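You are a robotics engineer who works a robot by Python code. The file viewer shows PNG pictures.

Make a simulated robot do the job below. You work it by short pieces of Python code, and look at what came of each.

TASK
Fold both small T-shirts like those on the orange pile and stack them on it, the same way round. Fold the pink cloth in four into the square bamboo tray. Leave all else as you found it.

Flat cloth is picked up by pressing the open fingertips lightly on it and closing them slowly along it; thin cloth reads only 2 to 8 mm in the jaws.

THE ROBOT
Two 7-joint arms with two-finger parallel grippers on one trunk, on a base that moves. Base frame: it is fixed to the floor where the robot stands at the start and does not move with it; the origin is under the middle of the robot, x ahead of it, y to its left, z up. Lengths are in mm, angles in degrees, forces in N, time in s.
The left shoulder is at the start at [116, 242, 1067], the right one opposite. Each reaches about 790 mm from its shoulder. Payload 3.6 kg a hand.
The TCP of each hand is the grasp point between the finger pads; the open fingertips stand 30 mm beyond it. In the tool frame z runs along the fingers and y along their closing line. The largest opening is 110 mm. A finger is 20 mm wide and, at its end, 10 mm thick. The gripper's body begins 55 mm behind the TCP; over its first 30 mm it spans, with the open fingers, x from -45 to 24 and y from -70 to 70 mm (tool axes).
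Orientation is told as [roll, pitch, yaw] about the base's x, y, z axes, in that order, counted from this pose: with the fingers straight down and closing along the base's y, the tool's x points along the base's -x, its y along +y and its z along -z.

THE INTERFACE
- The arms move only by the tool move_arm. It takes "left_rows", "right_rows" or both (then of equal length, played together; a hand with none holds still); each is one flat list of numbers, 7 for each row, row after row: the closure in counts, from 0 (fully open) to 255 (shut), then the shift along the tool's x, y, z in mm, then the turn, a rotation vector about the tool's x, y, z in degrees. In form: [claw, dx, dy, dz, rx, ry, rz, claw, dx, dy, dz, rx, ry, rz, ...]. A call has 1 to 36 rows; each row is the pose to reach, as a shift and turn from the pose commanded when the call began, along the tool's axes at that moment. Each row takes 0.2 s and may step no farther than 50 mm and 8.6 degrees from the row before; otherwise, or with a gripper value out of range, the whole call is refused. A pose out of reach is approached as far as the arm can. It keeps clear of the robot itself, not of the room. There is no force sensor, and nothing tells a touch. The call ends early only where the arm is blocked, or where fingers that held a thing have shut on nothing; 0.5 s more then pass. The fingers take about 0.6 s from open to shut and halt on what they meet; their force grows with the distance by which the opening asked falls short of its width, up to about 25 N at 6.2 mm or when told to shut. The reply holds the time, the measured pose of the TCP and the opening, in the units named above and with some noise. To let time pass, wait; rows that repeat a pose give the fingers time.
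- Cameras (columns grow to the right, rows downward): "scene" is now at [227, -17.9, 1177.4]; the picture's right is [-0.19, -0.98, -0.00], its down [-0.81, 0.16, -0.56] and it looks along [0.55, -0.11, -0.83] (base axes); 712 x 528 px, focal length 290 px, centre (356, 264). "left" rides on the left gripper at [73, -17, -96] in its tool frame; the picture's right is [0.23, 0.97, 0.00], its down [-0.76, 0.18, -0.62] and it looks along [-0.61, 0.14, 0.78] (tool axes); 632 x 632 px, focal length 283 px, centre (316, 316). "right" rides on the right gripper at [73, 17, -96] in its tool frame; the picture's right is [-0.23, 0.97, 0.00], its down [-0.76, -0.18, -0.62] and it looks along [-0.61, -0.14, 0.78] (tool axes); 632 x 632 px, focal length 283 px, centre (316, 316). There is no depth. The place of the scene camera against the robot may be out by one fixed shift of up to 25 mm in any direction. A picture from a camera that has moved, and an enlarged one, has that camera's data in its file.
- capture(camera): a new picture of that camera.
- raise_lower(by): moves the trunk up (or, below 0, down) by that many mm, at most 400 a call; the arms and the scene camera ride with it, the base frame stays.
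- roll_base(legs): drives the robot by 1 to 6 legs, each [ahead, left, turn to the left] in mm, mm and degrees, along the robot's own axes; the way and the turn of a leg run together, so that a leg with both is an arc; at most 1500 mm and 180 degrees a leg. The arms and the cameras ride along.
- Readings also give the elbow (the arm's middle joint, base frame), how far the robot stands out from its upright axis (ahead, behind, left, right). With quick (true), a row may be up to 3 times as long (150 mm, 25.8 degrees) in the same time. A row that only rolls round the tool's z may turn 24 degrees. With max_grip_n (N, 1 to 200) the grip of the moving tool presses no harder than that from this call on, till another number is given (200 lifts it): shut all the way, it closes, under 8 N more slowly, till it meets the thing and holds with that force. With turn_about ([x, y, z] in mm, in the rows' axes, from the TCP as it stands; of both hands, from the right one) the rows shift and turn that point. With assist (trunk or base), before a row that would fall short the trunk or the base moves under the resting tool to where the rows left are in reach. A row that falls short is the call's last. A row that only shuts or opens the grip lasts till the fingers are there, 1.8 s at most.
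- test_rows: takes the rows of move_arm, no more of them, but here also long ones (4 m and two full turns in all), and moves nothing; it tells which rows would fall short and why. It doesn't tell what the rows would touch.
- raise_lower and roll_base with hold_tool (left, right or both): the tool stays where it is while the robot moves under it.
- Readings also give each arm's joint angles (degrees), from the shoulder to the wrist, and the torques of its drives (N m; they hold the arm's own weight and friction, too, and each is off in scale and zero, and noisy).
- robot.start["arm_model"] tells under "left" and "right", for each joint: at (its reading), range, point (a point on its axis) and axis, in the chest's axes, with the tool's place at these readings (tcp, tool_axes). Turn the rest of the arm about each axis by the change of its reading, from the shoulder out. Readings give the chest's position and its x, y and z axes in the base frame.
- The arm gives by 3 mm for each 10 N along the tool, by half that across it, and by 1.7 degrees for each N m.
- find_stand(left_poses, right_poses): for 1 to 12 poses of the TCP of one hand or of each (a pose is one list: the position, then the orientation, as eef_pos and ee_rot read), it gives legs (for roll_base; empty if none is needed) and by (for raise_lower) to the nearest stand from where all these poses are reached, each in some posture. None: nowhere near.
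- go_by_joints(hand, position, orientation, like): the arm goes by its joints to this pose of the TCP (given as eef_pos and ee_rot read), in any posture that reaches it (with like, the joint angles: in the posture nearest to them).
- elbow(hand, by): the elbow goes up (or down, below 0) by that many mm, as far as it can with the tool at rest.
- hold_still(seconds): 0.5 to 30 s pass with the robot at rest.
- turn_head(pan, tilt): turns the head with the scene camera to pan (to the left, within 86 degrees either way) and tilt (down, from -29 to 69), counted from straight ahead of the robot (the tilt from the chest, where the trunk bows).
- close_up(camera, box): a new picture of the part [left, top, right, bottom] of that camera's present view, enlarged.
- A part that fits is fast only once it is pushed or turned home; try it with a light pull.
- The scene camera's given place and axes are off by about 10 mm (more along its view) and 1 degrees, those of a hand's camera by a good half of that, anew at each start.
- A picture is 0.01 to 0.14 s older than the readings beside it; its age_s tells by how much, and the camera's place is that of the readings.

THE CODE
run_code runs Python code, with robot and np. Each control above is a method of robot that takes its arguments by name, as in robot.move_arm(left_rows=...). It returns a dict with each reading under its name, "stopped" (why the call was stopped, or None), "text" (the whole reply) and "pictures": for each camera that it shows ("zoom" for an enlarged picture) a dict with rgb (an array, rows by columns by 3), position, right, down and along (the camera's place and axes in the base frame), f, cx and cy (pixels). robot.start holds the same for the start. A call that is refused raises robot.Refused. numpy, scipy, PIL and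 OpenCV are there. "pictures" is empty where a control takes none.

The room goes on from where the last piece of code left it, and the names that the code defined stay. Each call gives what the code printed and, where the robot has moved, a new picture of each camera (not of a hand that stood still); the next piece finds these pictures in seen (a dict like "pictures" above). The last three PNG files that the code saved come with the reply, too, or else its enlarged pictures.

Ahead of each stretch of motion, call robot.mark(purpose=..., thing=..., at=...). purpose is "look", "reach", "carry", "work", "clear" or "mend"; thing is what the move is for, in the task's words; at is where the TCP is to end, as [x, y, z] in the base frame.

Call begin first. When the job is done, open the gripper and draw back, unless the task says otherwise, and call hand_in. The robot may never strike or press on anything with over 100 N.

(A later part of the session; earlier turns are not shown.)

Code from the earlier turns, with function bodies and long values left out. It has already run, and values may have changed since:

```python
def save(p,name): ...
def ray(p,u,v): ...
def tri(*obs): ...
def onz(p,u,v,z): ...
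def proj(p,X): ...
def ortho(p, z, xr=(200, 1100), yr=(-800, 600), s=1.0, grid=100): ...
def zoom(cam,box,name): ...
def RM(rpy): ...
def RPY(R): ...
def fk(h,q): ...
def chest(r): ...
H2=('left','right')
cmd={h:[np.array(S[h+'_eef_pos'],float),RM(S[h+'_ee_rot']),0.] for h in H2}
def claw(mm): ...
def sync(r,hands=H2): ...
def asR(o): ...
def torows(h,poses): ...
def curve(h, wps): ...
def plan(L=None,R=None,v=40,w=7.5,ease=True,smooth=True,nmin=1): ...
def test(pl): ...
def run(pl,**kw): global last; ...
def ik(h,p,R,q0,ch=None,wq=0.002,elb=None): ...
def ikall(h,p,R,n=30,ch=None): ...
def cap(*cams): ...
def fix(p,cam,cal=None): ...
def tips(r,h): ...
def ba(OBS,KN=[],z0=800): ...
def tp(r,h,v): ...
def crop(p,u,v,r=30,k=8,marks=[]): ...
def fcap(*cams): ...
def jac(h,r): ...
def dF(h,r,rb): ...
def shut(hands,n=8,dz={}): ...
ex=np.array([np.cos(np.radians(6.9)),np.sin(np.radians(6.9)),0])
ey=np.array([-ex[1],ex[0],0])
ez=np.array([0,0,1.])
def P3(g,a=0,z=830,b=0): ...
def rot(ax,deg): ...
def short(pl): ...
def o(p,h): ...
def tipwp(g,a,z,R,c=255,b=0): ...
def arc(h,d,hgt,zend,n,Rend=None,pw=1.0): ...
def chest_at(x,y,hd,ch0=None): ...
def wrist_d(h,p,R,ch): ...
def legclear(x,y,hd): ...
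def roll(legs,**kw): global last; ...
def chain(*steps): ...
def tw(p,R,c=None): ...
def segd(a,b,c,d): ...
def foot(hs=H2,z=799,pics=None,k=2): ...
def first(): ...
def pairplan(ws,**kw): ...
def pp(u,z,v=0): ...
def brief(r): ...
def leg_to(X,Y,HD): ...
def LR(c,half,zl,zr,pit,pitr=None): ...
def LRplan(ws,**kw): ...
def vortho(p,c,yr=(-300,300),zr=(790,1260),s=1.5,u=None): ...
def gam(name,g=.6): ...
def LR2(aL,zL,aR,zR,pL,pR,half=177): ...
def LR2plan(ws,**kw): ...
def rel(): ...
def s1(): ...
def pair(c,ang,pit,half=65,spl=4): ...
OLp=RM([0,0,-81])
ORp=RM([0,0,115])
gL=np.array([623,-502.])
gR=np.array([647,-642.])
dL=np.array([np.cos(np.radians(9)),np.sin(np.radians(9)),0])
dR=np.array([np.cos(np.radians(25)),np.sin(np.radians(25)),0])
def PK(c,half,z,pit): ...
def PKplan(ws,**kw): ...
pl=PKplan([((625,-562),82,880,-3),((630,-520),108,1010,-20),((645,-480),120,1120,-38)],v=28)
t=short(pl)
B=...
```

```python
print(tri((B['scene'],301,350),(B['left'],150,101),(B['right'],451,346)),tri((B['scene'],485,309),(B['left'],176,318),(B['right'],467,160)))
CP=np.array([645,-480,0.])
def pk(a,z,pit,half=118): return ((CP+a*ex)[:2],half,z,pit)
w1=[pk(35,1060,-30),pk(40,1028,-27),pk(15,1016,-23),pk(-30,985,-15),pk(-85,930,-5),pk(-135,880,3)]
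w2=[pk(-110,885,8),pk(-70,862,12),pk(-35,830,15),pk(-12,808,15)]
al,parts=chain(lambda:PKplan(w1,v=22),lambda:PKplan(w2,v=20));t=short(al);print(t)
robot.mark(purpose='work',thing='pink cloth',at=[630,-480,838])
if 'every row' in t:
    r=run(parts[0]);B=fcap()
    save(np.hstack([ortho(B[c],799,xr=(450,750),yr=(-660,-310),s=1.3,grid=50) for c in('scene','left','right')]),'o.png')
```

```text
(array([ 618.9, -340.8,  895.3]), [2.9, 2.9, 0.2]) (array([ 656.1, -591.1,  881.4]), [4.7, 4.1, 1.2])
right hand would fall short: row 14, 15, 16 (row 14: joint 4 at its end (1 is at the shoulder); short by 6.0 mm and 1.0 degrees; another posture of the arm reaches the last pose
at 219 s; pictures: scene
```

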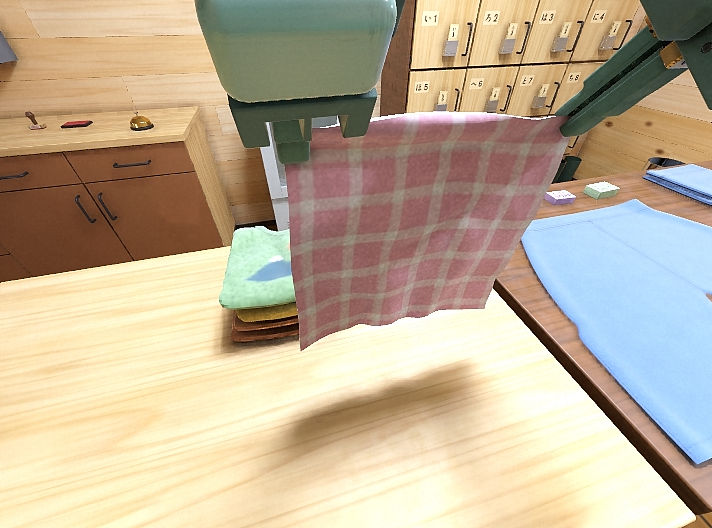

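```python
w1=[pk(35,1065,-28),pk(42,1034,-22),pk(18,1020,-14),pk(-28,987,-2),pk(-80,934,10),pk(-128,886,18)]
w2=[pk(-105,888,20),pk(-66,862,20),pk(-32,830,18),pk(-10,808,15)]
al,parts=chain(lambda:PKplan(w1,v=22),lambda:PKplan(w2,v=20));t=short(al);print(t)
if 'every row' in t:
    r=run(parts[0]);r=robot.turn_head(pan=-18,tilt=60);last=r;B=fcap()
    save(np.hstack([ortho(B[c],799,xr=(450,750),yr=(-660,-310),s=1.3,grid=50) for c in('scene','left','right')]),'o.png')
```

```text
every row is in reach
t=222.7 | left [513.1, -378.3, 914.0] [-18.0, -0.1, -83.1] open 2.7 err [ 0.1 -1.2 -0.5]| right [540.7, -612.1, 914.6] [17.9, -0.2, 97.1] open 2.7 err [-0.6 -0.7  0.1] 
   elbows [568.0, -82.0, 1115.9] [483.9, -871.9, 1088.0]
at 224 s; pictures: scene, right, left, o.png
```

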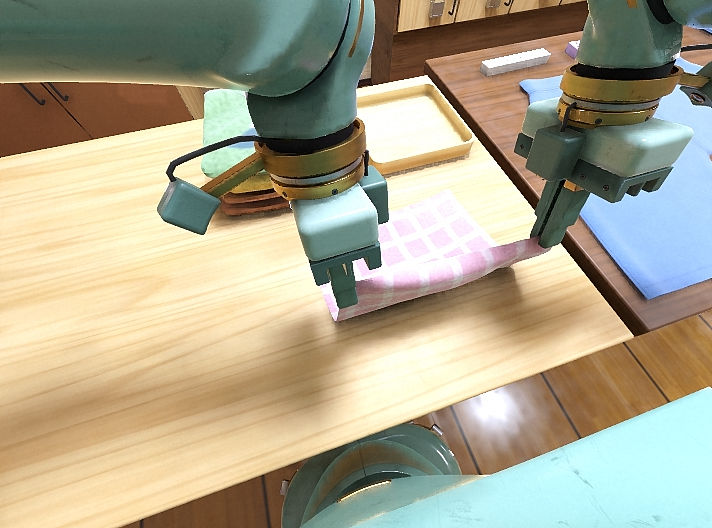

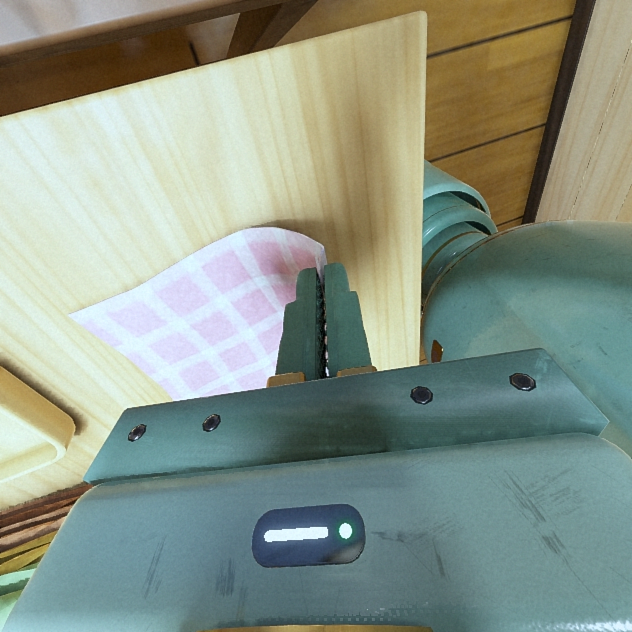

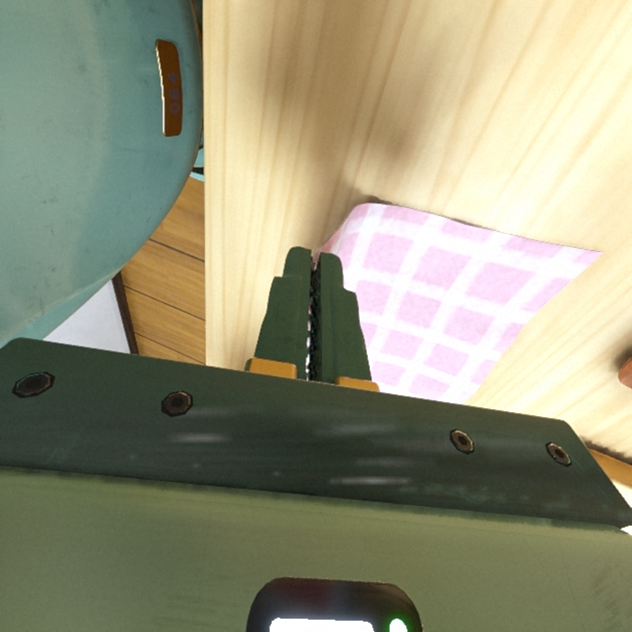

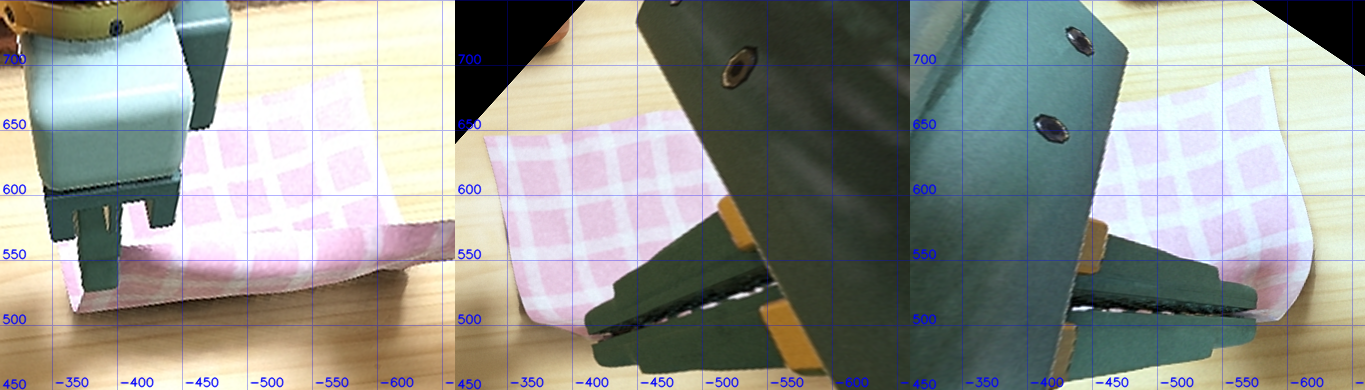

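```python
d_=np.array([np.cos(np.radians(11.8)),np.sin(np.radians(11.8)),0]);n_=np.array([-d_[1],d_[0],0])
eL=np.array([617,-353.5,0]);eR=np.array([665,-579,0])
def op(p,h): return rot(n_,p)@RM([0,0,11.8+(-90 if h=='L' else 90)])
def wp(e,a,z,p,h,b=0): return tw(e+a*d_+b*n_+z*ez,op(p,h),255)
path=[(-92,886,14),(-55,858,4),(-22,826,-5),(0,805,-10)]
pl=plan(L=[wp(eL,a,z,p,'L') for a,z,p in path],R=[wp(eR,a,z+1,p,'R') for a,z,p in path],v=20);t=short(pl);print(t)
if 'every row' in t:
    r=run(pl);B=fcap()
    save(np.hstack([ortho(B[c],801,xr=(450,750),yr=(-660,-310),s=1.3,grid=50) for c in('scene','left','right')]),'o.png')
```

```text
every row is in reach
t=226.2 | left [612.3, -355.4, 834.0] [10.1, 0.1, -78.0] open 2.7 err [ 0.4 -0.8 -0.5]| right [659.7, -580.8, 835.2] [-9.9, 0.0, 102.0] open 2.7 err [-0.2 -0.7 -0.3] 
   elbows [570.9, -81.0, 1088.2] [510.0, -851.8, 1032.1]
at 226 s; pictures: scene, right, left, o.png
```

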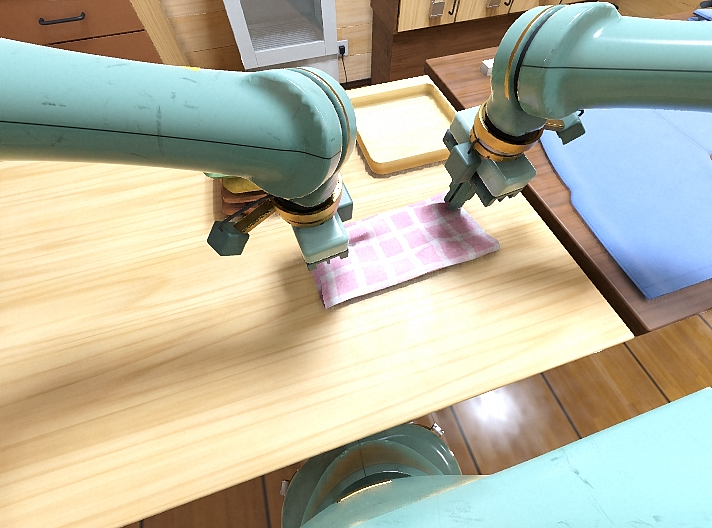

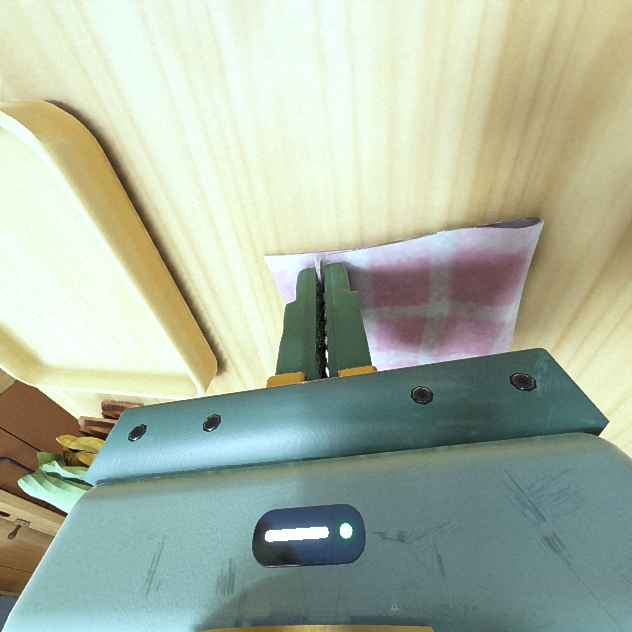

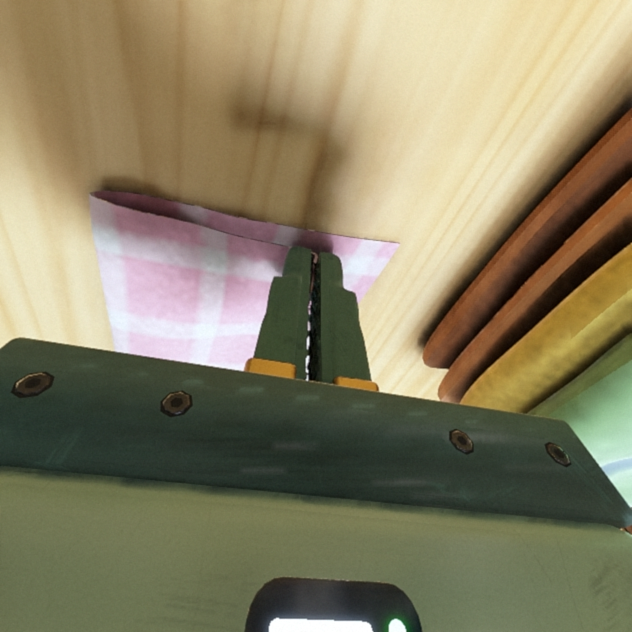

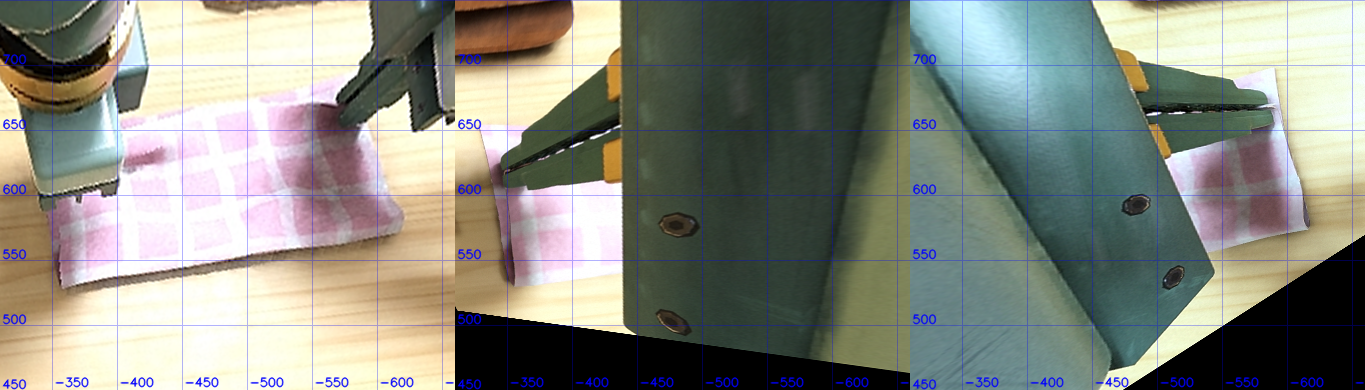

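```python
pl={}
for h,k,e,b,a0 in(('left','L',eL,5,-2),('right','R',eR,0,0)):
    pl[h]=[]
    for a,z,o_ in((0,805,0),(4,806,16),(10,808,34),(12,816,44),(10,835,44),(0,868,44)):
        p,R,c=wp(e,a+a0,z+(h=='right'),-10,k,b);pl[h].append((p,R,claw(o_)))
t=short(pl);print(t)
robot.mark(purpose='clear',thing='pink cloth',at=pl['left'][-1][0].round().tolist())
if 'every row' in t:
    r=run(pl);B=fcap()
    save(np.hstack([ortho(B[c],801,xr=(480,750),yr=(-660,-300),s=1.3,grid=50) for c in('scene','left','right')]),'o.png')
```

```text
every row is in reach
t=228.0 | left [609.2, -351.1, 897.0] [10.1, 0.1, -77.9] open 43.7 err [ 0.3 -1.  -0.5]| right [660.2, -580.8, 898.5] [-9.9, -0.1, 102.0] open 43.7 err [ 0.3 -0.7 -0. ] 
   elbows [562.2, -73.1, 1135.9] [512.2, -853.0, 1065.9]
at 228 s; pictures: scene, right, left, o.png
```

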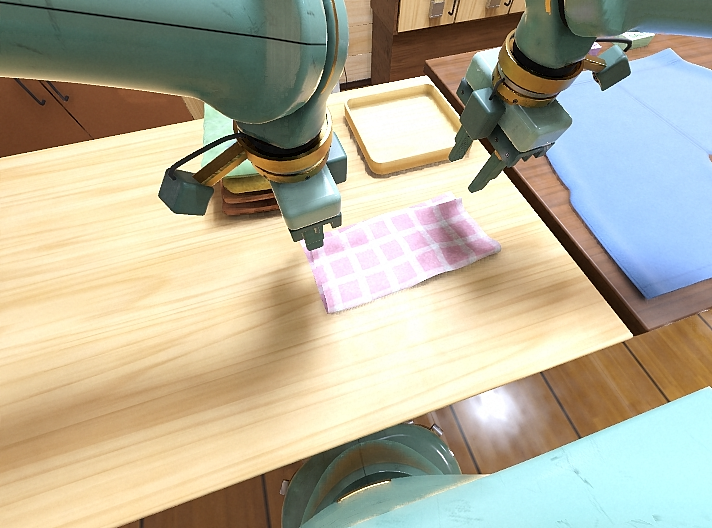

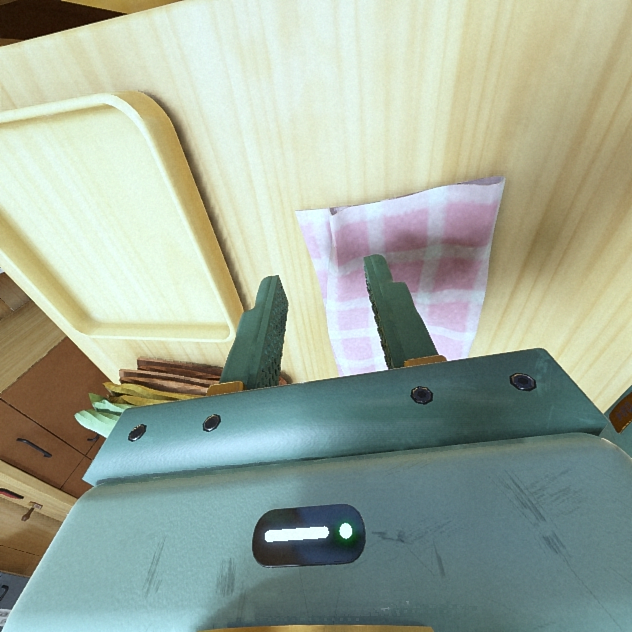

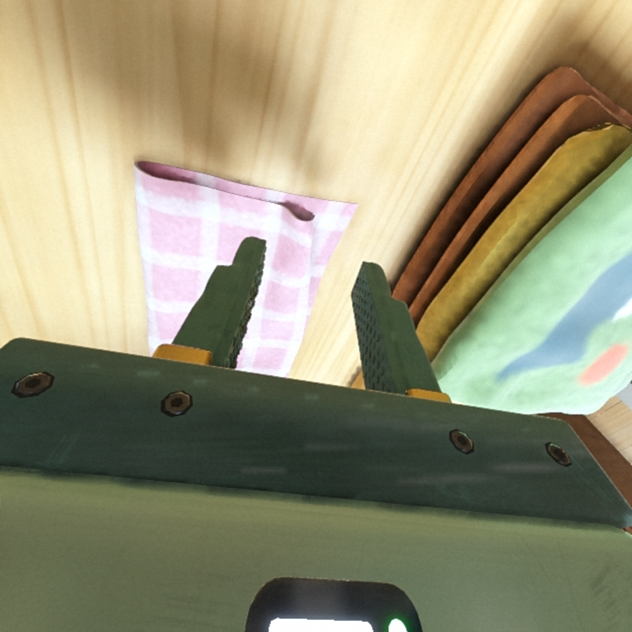

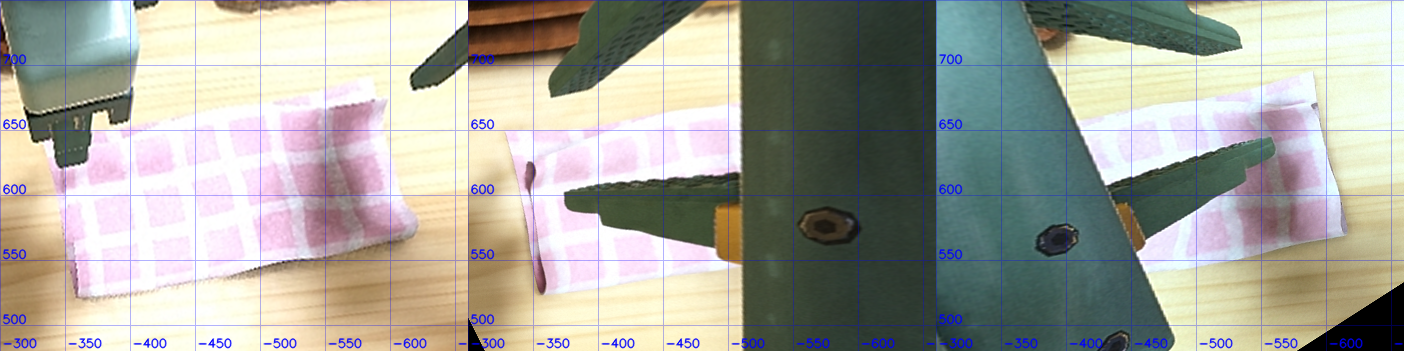

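```python
zl=fix(zoom('left',[255,170,385,300],'z1.png'),'left');zr=fix(zoom('right',[275,170,405,300],'z2.png'),'right');zs=fix(zoom('scene',[295,175,515,330],'z3.png'),'scene')
for n in('z1.png','z2.png','z3.png'): gam(n,2.0)
```

```text
at 228 s; pictures: z1.png, z2.png, z3.png
```

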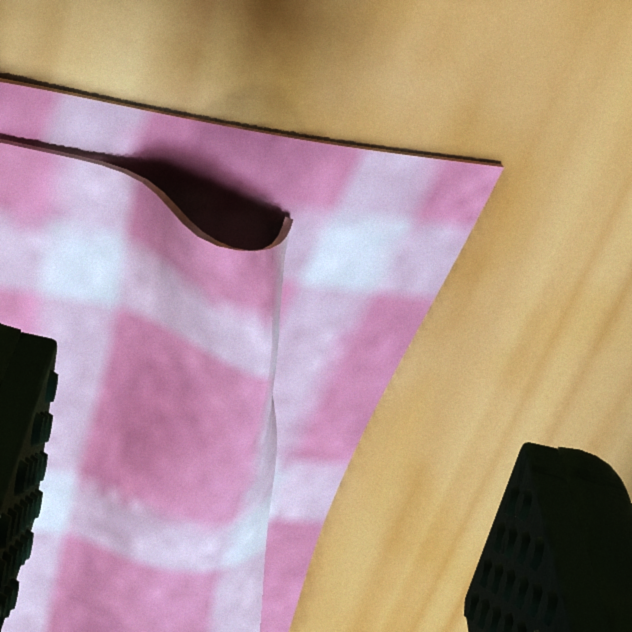

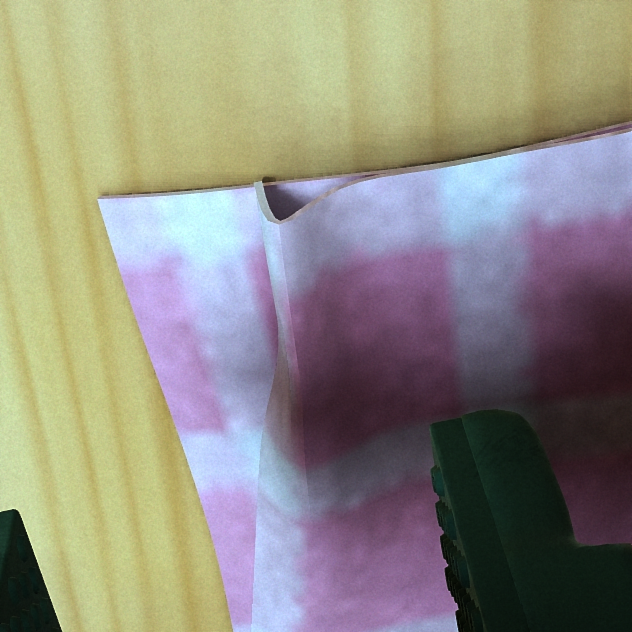

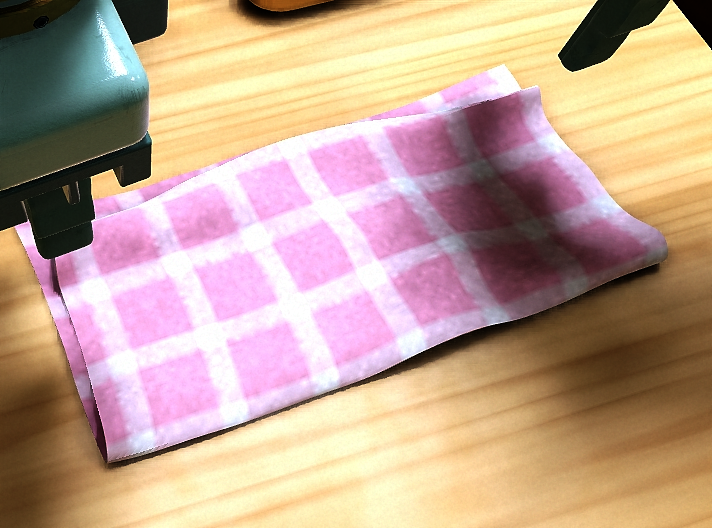

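```python
cs=[onz(B['left'],357,203,799),onz(B['right'],296,211,799),onz(B['right'],505,176,803),onz(B['left'],136,162,803)];print(np.round(cs))
FA=11.0
f_=np.array([np.cos(np.radians(FA)),np.sin(np.radians(FA)),0]);g_=np.array([-f_[1],f_[0],0])
mf=(cs[0]+cs[1])/2;mn=(cs[2]+cs[3])/2;print(mf.round(),mn.round(),np.linalg.norm(mf-mn))
mid=(mf+mn)/2-1.5*g_;mid[2]=0
def pair(c,ang,pit,half=50):
    Z=rot(ez,ang);a=Z@f_
    return (tw(np.array(c)+half*a,Z@rot(f_,pit)@rot(g_,0)@RM([0,0,180+FA]),255),tw(np.array(c)-half*a,Z@rot(f_,pit)@rot(g_,-14)@RM([0,0,FA]),255))
(pL,RL_,_),(pR,RR_,_)=pair(mid+798*ez,0,0)
tL=pL+30*RL_[:,2];tR=pR+30*RR_[:,2];tL[2]=796.5;tR[2]=800.5
lift=[(mid+870*ez,0,0),(mid+[25,-5,940],15,-5),(mid+[90,-30,965],50,-18),([790,-556,968],86,-28)]
al,parts=chain(lambda:plan(L=[tw([625,-400,895],RM([0,0,230]),claw(46)),tw(tL+45*ez,RL_,claw(46))],R=[tw([590,-560,875],rot(g_,-10)@RM([0,0,50]),claw(46)),tw(tR+45*ez,RR_,claw(46))],v=35),
   lambda:plan(L=[tw(tL,RL_)],R=[tw(tR,RR_)],v=18),lambda:pairplan(lift,v=30,w=6))
t=short(al);print(t)
if 'every row' in t:
    robot.mark(purpose='reach',thing='pink cloth',at=(tL+30*ez).round().tolist())
    r=run(parts[0]);B=foot(z=801)
```

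```text
[[ 649. -329.  799.]
 [ 695. -589.  799.]
 [ 570. -617.  803.]
 [ 524. -356.  803.]]
[ 672. -459.  799.] [ 547. -486.  803.] 127.66107944443505
left hand would fall short: row 36 (row 36: joint 2 at its end (1 is at the shoulder); short by 10.0 mm and 4.0 degrees; no clear posture reaches the last pose from here; it does with the base 0.0 mm ahead and -100.0 to the left; it does with the tool turned by [-8.0, -12.0, -5.0] degrees about the base axes / right hand would fall short: row 9, 10, 11, 12, 13, 14, 15, 16, 17, 18, 19, 20, 21 (row 9: joint 4 at its end (1 is at the shoulder); short by 8.0 mm and 5.0 degrees; another posture of the arm reaches the last pose
at 228 s; pictures: scene
```

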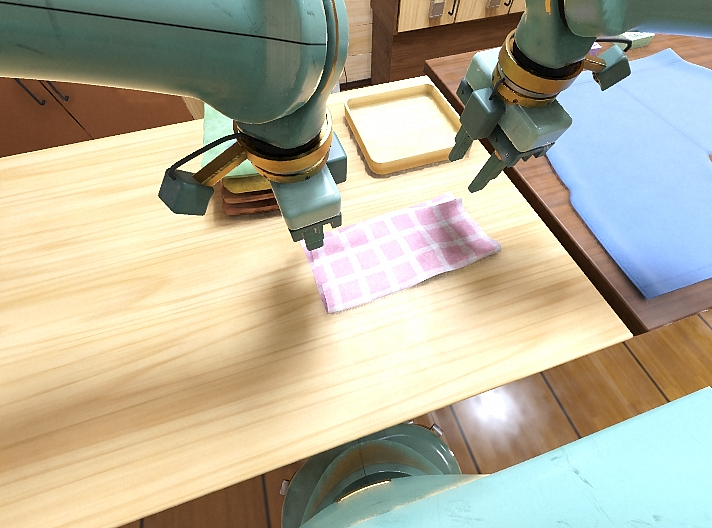

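```python
print(leg_to(183,-482,0),legclear(183,-482,0))
robot.mark(purpose='reach',thing='pink cloth',at=(tL+30*ez).round().tolist())
r=roll([leg_to(183,-482,0)])
r=robot.turn_head(pan=-5,tilt=55);last=r
TU=np.array([np.cos(np.radians(7)),np.sin(np.radians(7)),0]);TV=np.array([-TU[1],TU[0],0]);TC=np.array([850,-552,0.])
def tt(u,z,v=0): return TC+u*TU+v*TV+z*ez
lift=[(mid+870*ez,0,0),(mid+[25,-5,935],15,-5),(mid+[100,-35,965],50,-18),(tt(-40,968),86,-32),(tt(55,945),86,-42)]
lay=[(tt(70,915),86,-44),(tt(50,897),86,-42),(tt(10,867),86,-36),(tt(-25,832),86,-30),(tt(-42,814),86,-26)]
al,parts=chain(lambda:plan(L=[tw(tL+55*ez+[-8,10,0],RM([0,0,215]),claw(46)),tw(tL+45*ez,RL_,claw(46))],R=[tw([590,-580,875],rot(g_,-10)@RM([0,0,45]),claw(46)),tw(tR+45*ez,RR_,claw(46))],v=35),
   lambda:plan(L=[tw(tL,RL_)],R=[tw(tR,RR_)],v=18),lambda:pairplan(lift,v=30,w=6),lambda:pairplan(lay,v=20))
t=short(al);print(t,tp(last,'left',[0,0,30]).round(),tp(last,'right',[0,0,30]).round())
```

```text
[9.0, -100.0, -6.0] 77.31752712031083
t=229.5 | left [624.9, -498.0, 896.9] [10.0, 0.2, -83.9] open 43.7 err [0. 0. 0.]| right [650.3, -732.3, 897.5] [-9.8, -0.2, 95.9] open 43.7 err [0. 0. 0.] 
   elbows [607.1, -217.1, 1134.8] [474.9, -985.9, 1065.9]
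[184.9, -485.4, 0.1] [284.4, -483.5, 1070.6] [510.0, 310.0, 320.0, 570.0]
every row is in reach [ 630. -497.  867.] [ 655. -731.  868.]
at 231 s; pictures: scene, right, left
```

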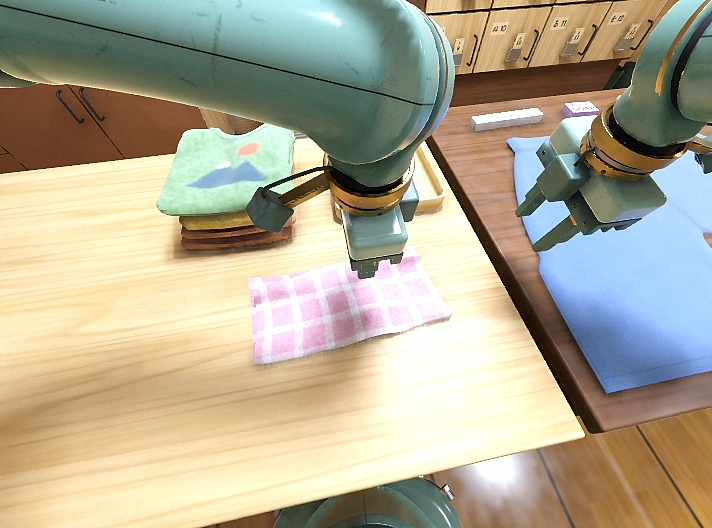

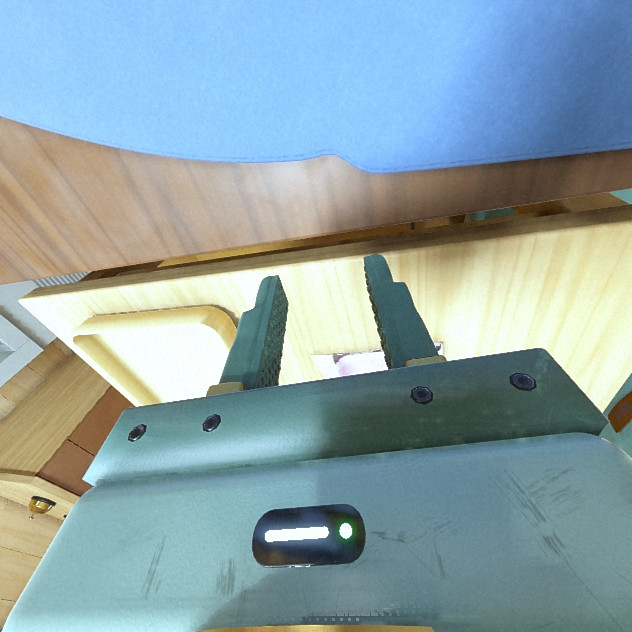

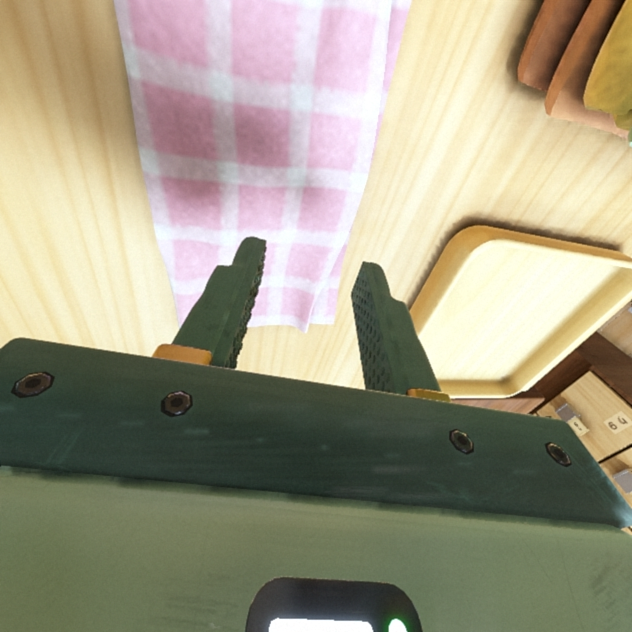

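```python
r=run(parts[0]);B=foot(z=801)
save(np.hstack([ortho(B[c],801,xr=(500,720),yr=(-640,-310),s=2,grid=50) for c in('left','right')]),'o.png')
print(tL.round(1),tR.round(1))
```

```text
t=234.0 | left [658.9, -464.4, 871.9] [0.0, -0.1, -169.1] open 46.7 err [-0.1  0.1  0.4]| right [553.6, -484.3, 874.3] [-0.2, -14.2, 11.3] open 46.7 err [-0.1  0.7 -0.3] 
   elbows [609.0, -180.1, 1041.2] [606.1, -753.0, 1137.8]
[ 659.  -464.5  796.5] [ 560.9 -483.6  800.5]
at 234 s; pictures: scene, right, left, z_left.png, z_right.png, o.png
```

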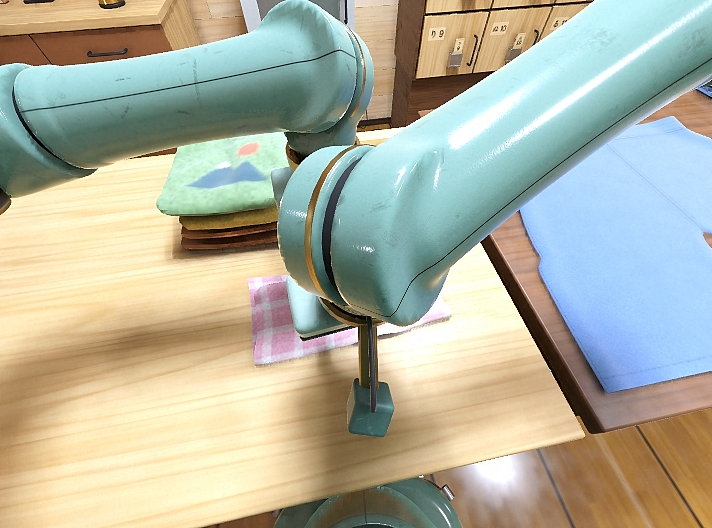

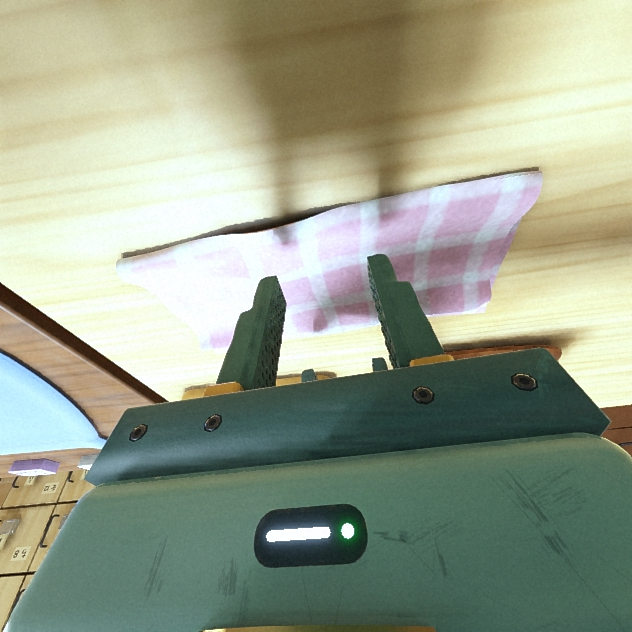

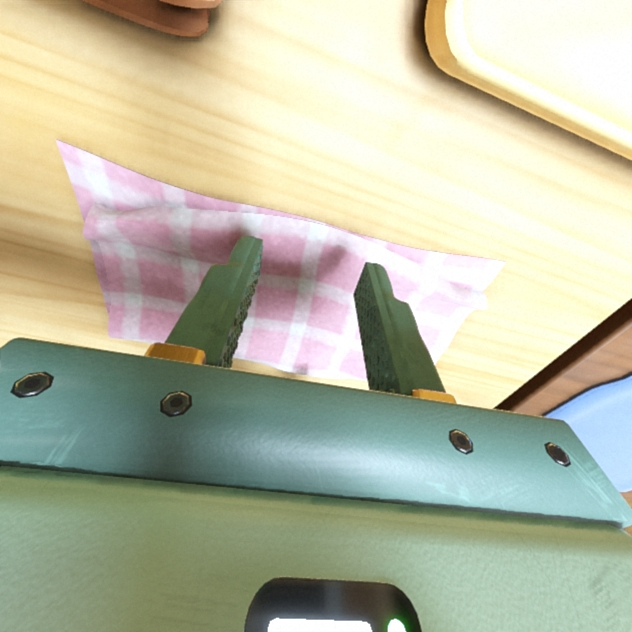

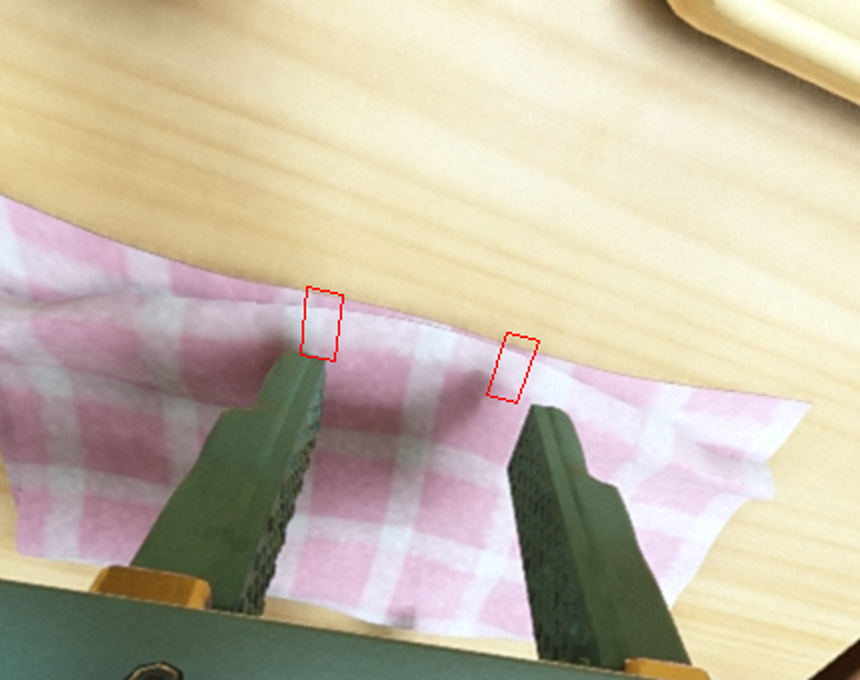

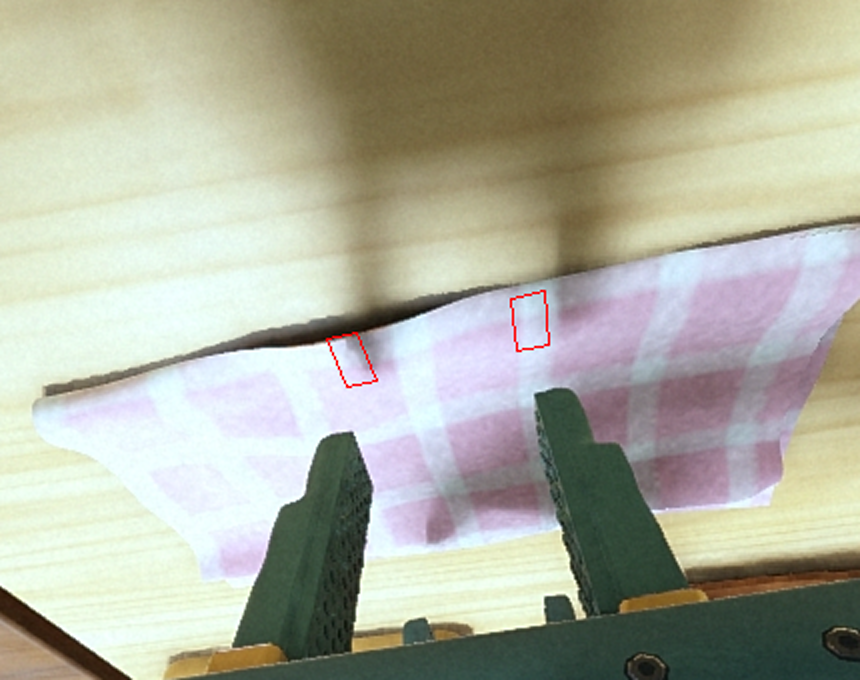

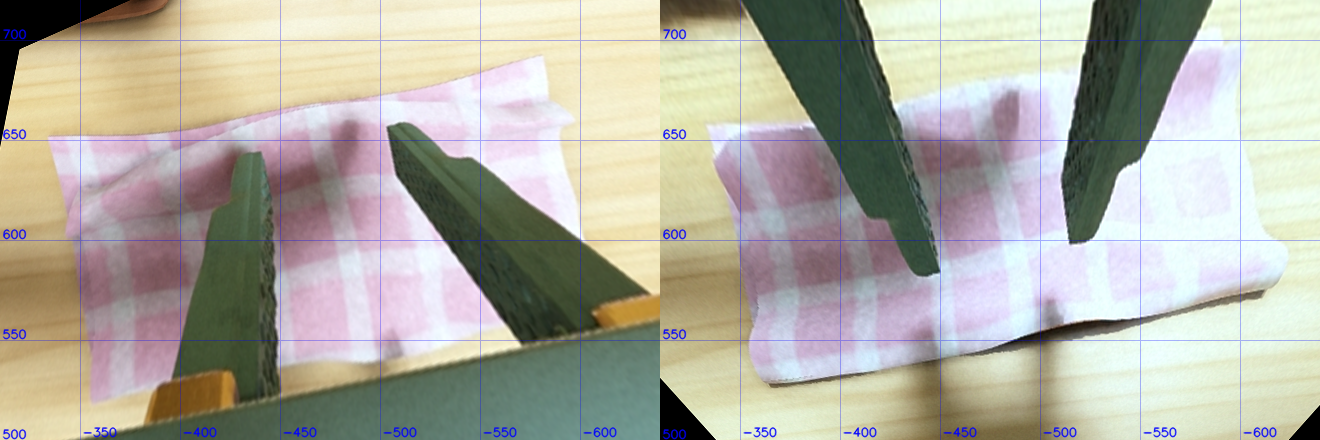

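```python
tL=np.array([655.5,-465.5,796.5]);tR=np.array([559.5,-485,800.5])
pl=plan(L=[tw(tL,RL_)],R=[tw(tR,RR_)],v=15);t=short(pl);print(t)
if 'every row' in t:
    r=run(pl)
    r=run(plan(L=[tw(tL+[0,1.5,0],RL_,255)],R=[tw(tR+[0,-1.5,0],RR_,255)],nmin=6,ease=False))
    zoom('right',[230,170,410,350],'z1.png');zoom('left',[230,160,410,340],'z2.png')
```

```text
every row is in reach
t=235.8 | left [655.4, -464.7, 830.1] [-0.1, 0.2, -169.1] open 44.5 err [-0.1  0.8  3.6]| right [551.9, -485.8, 832.4] [-0.2, -14.0, 10.9] open 44.8 err [-0.5  0.6  2.8] 
   elbows [605.2, -179.8, 1011.0] [612.0, -746.9, 1108.0]
t=243.0 | left [655.4, -464.8, 830.3] [0.4, 0.2, -169.3] open 7.6 err [-0.1 -0.8  3.8]| right [552.0, -486.7, 832.4] [-0.4, -14.3, 11.1] open 8.0 err [-0.4  1.2  2.8] 
   elbows [605.2, -177.9, 1009.8] [612.0, -746.8, 1109.0]
at 243 s; pictures: scene, right, left, z1.png, z2.png
```

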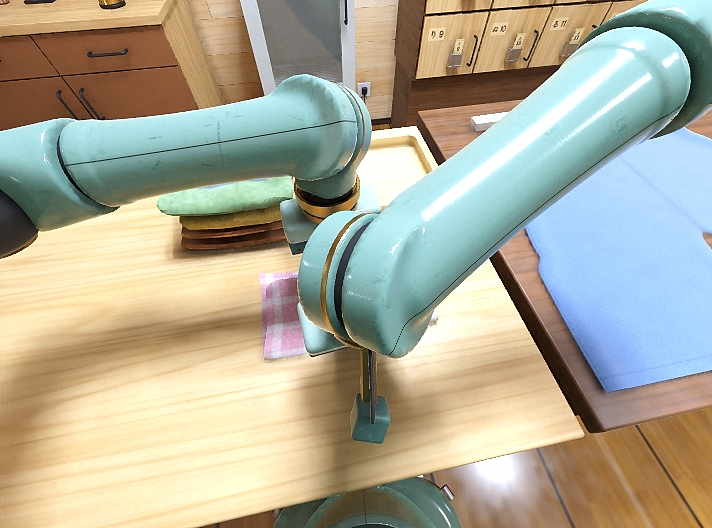

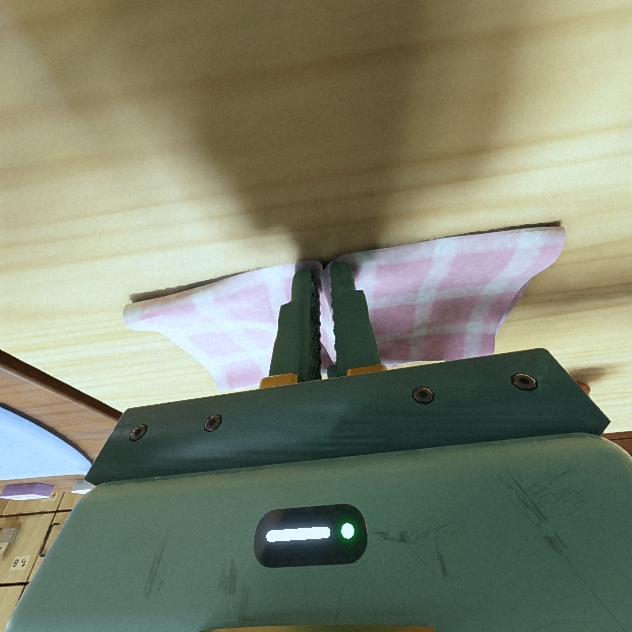

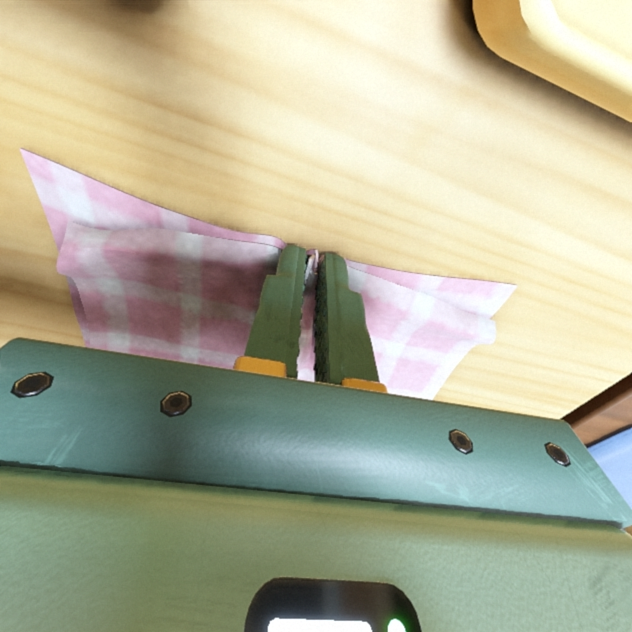

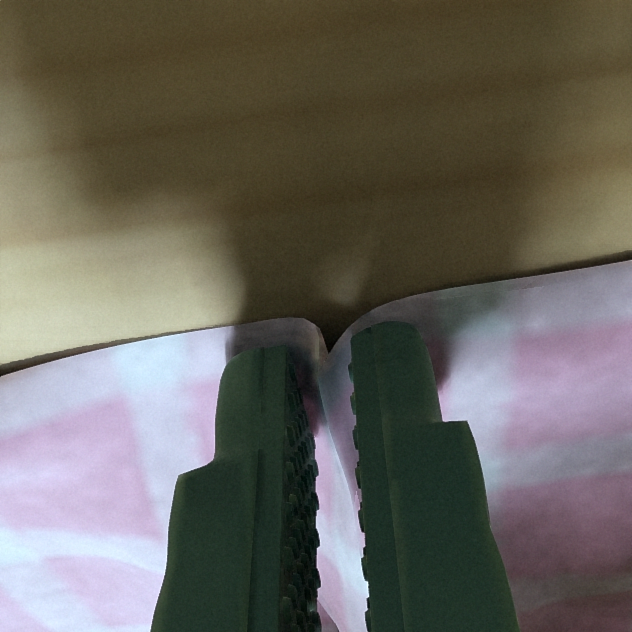

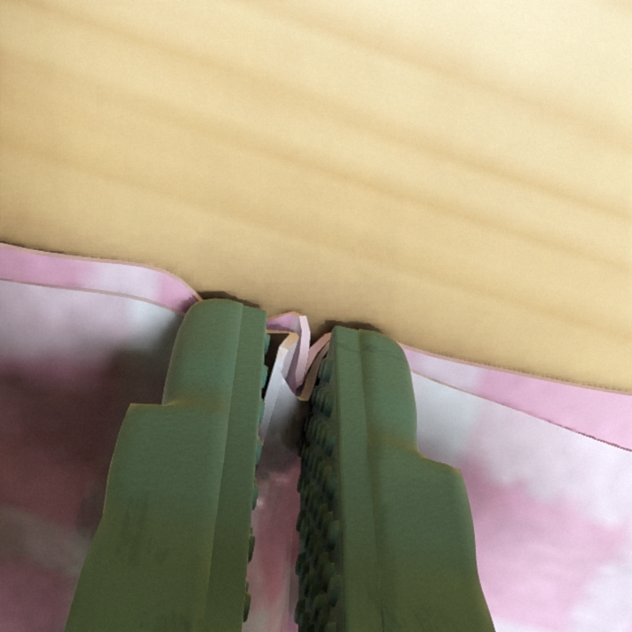

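```python
_pair=pair
def pair(c,ang,pit): return _pair(c,ang,pit,49)
mid=(tL+tR)/2;mid[2]=0
lift=[(mid+870*ez,0,0),(mid+[25,-5,935],15,-5),(mid+[100,-35,965],50,-18),(tt(-40,968),86,-32),(tt(45,950),86,-42)]
pl=pairplan(lift,v=26,w=5.5);t=short(pl);print(t)
robot.mark(purpose='carry',thing='pink cloth',at=tt(-42,840).round().tolist())
if 'every row' in t:
    r=run(pl);B=fcap();zoom('scene',[270,100,470,250],'z1.png')
```

```text
every row is in reach
t=248.9 | left [868.5, -500.9, 972.5] [41.9, 0.0, -82.8] open 3.8 err [-0.3 -0.6  0.2]| right [882.2, -603.9, 971.8] [-42.6, -10.3, 106.4] open 3.0 err [0.  0.8 0.2] 
   elbows [611.1, -258.0, 1119.9] [579.0, -860.8, 1008.1]
at 249 s; pictures: scene, right, left, z1.png
```

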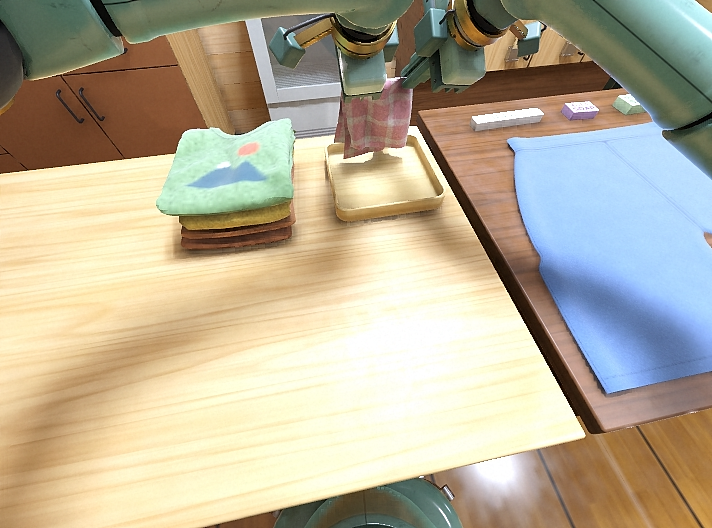

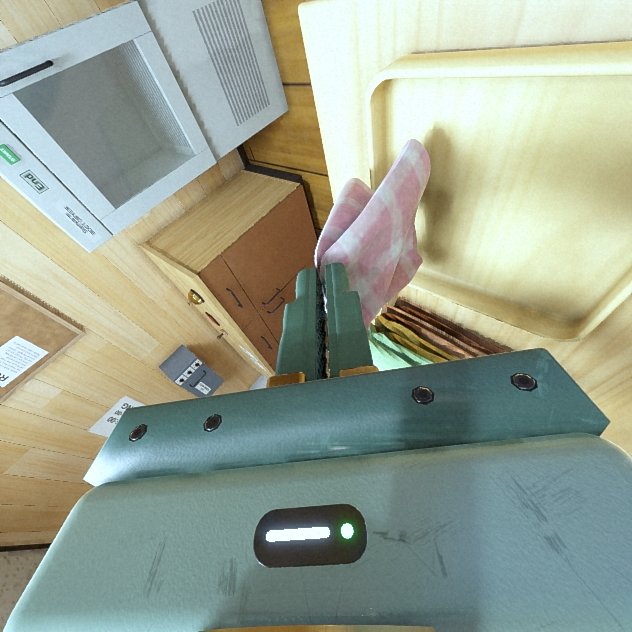

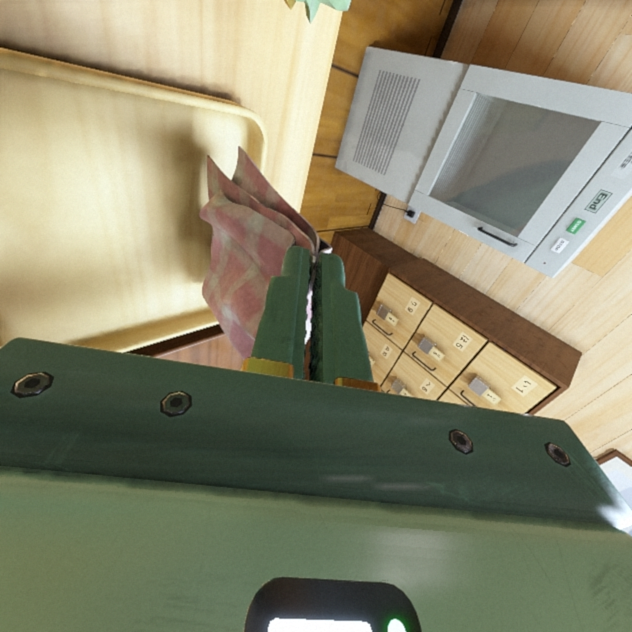

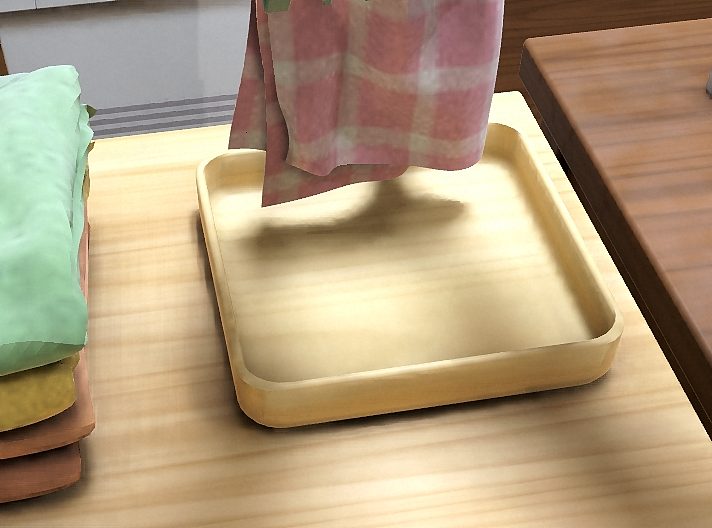

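```python
zs=fix(robot.close_up(camera='scene',box=[270,100,470,250])['pictures']['zoom'],'scene')
def uvz(X): X=np.array(X[0] if isinstance(X,tuple) else X);return ((X-TC)@TU).round(),((X-TC)@TV).round(),X[2].round()
for nm,ob in(('inner near',[(zs,262,206),(B['left'],208,153)]),('far',[(zs,229,148),(B['left'],239,146)]),('outer near',[(zs,288,160),(B['left'],200,213)]),('right near',[(zs,476,165),(B['left'],203,292),(B['right'],418,141)]),
  ('rim far left',[(zs,203,165),(B['left'],260,118)]),('rim far right',[(zs,515,130),(B['right'],378,76)]),('rim near left',[(zs,252,381),(B['right'],590,336)])):
    X=tri(*ob);print(nm,uvz(X),X[1])
print([uvz(onz(zs,u,v,827)) for u,v in((430,365),(570,230),(222,280),(350,143))])
print([uvz(tp(last,h,[0,0,30])) for h in H2])
```

```text
inner near (np.float64(58.0), np.float64(61.0), np.float64(815.0)) [0.0, 0.0]
far (np.float64(61.0), np.float64(75.0), np.float64(850.0)) [0.6, 0.6]
outer near (np.float64(28.0), np.float64(46.0), np.float64(865.0)) [5.5, 5.5]
right near (np.float64(55.0), np.float64(-59.0), np.float64(822.0)) [3.3, 5.6, 2.7]
rim far left (np.float64(94.0), np.float64(88.0), np.float64(820.0)) [0.3, 0.3]
rim far right (np.float64(90.0), np.float64(-94.0), np.float64(820.0)) [0.8, 0.8]
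rim near left (np.float64(-90.0), np.float64(82.0), np.float64(821.0)) [9.5, 9.5]
[(np.float64(-91.0), np.float64(5.0), np.float64(827.0)), (np.float64(-10.0), np.float64(-91.0), np.float64(827.0)), (np.float64(-13.0), np.float64(92.0), np.float64(827.0)), (np.float64(87.0), np.float64(5.0), np.float64(827.0))]
[(np.float64(45.0), np.float64(49.0), np.float64(950.0)), (np.float64(45.0), np.float64(-48.0), np.float64(950.0))]
at 249 s; pictures: 453_zoom.png
```

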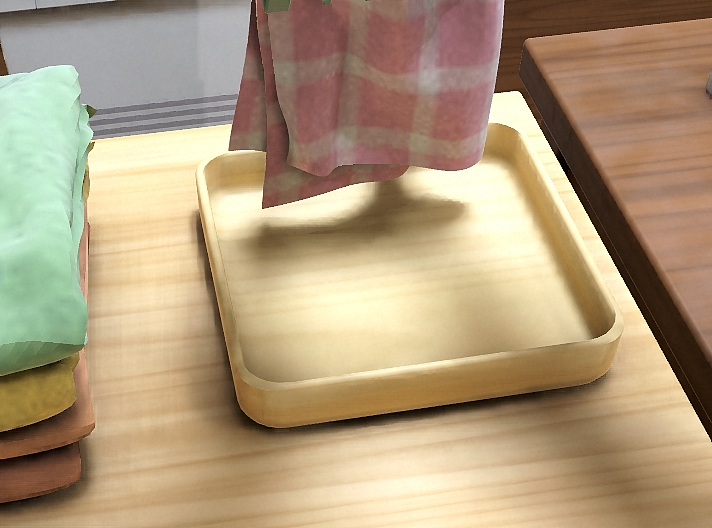

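```python
def onv(p,u,v,V):
    o_,d=ray(p,u,v);t=(V-(o_-TC)@TV)/(d@TV);return [float(a) for a in uvz(o_+t*d)]
for V in(-55,-62,-70): print(V,'near',onv(B['right'],415,139,V),'far',onv(B['right'],356,179,V))
for V in(55,62,70): print(V,'inner near',onv(B['left'],208,153,V),'far',onv(B['left'],239,146,V),'outer near',onv(B['left'],200,213,V))
zoom('left',[180,130,350,300],'z1.png');zoom('right',[290,125,450,285],'z2.png');zoom('scene',[320,65,430,170],'z3.png')
gam('z1.png',.7);gam('z3.png',.7)
```

```text
-55 near [65.0, -55.0, 812.0] far [77.0, -55.0, 870.0]
-62 near [58.0, -62.0, 826.0] far [69.0, -62.0, 880.0]
-70 near [50.0, -70.0, 843.0] far [61.0, -70.0, 892.0]
55 inner near [69.0, 55.0, 791.0] far [115.0, 55.0, 758.0] outer near [15.0, 55.0, 900.0]
62 inner near [55.0, 62.0, 820.0] far [96.0, 62.0, 790.0] outer near [8.0, 62.0, 915.0]
70 inner near [40.0, 70.0, 853.0] far [74.0, 70.0, 828.0] outer near [0.0, 70.0, 934.0]
at 249 s; pictures: z2.png, z1.png, z3.png
```

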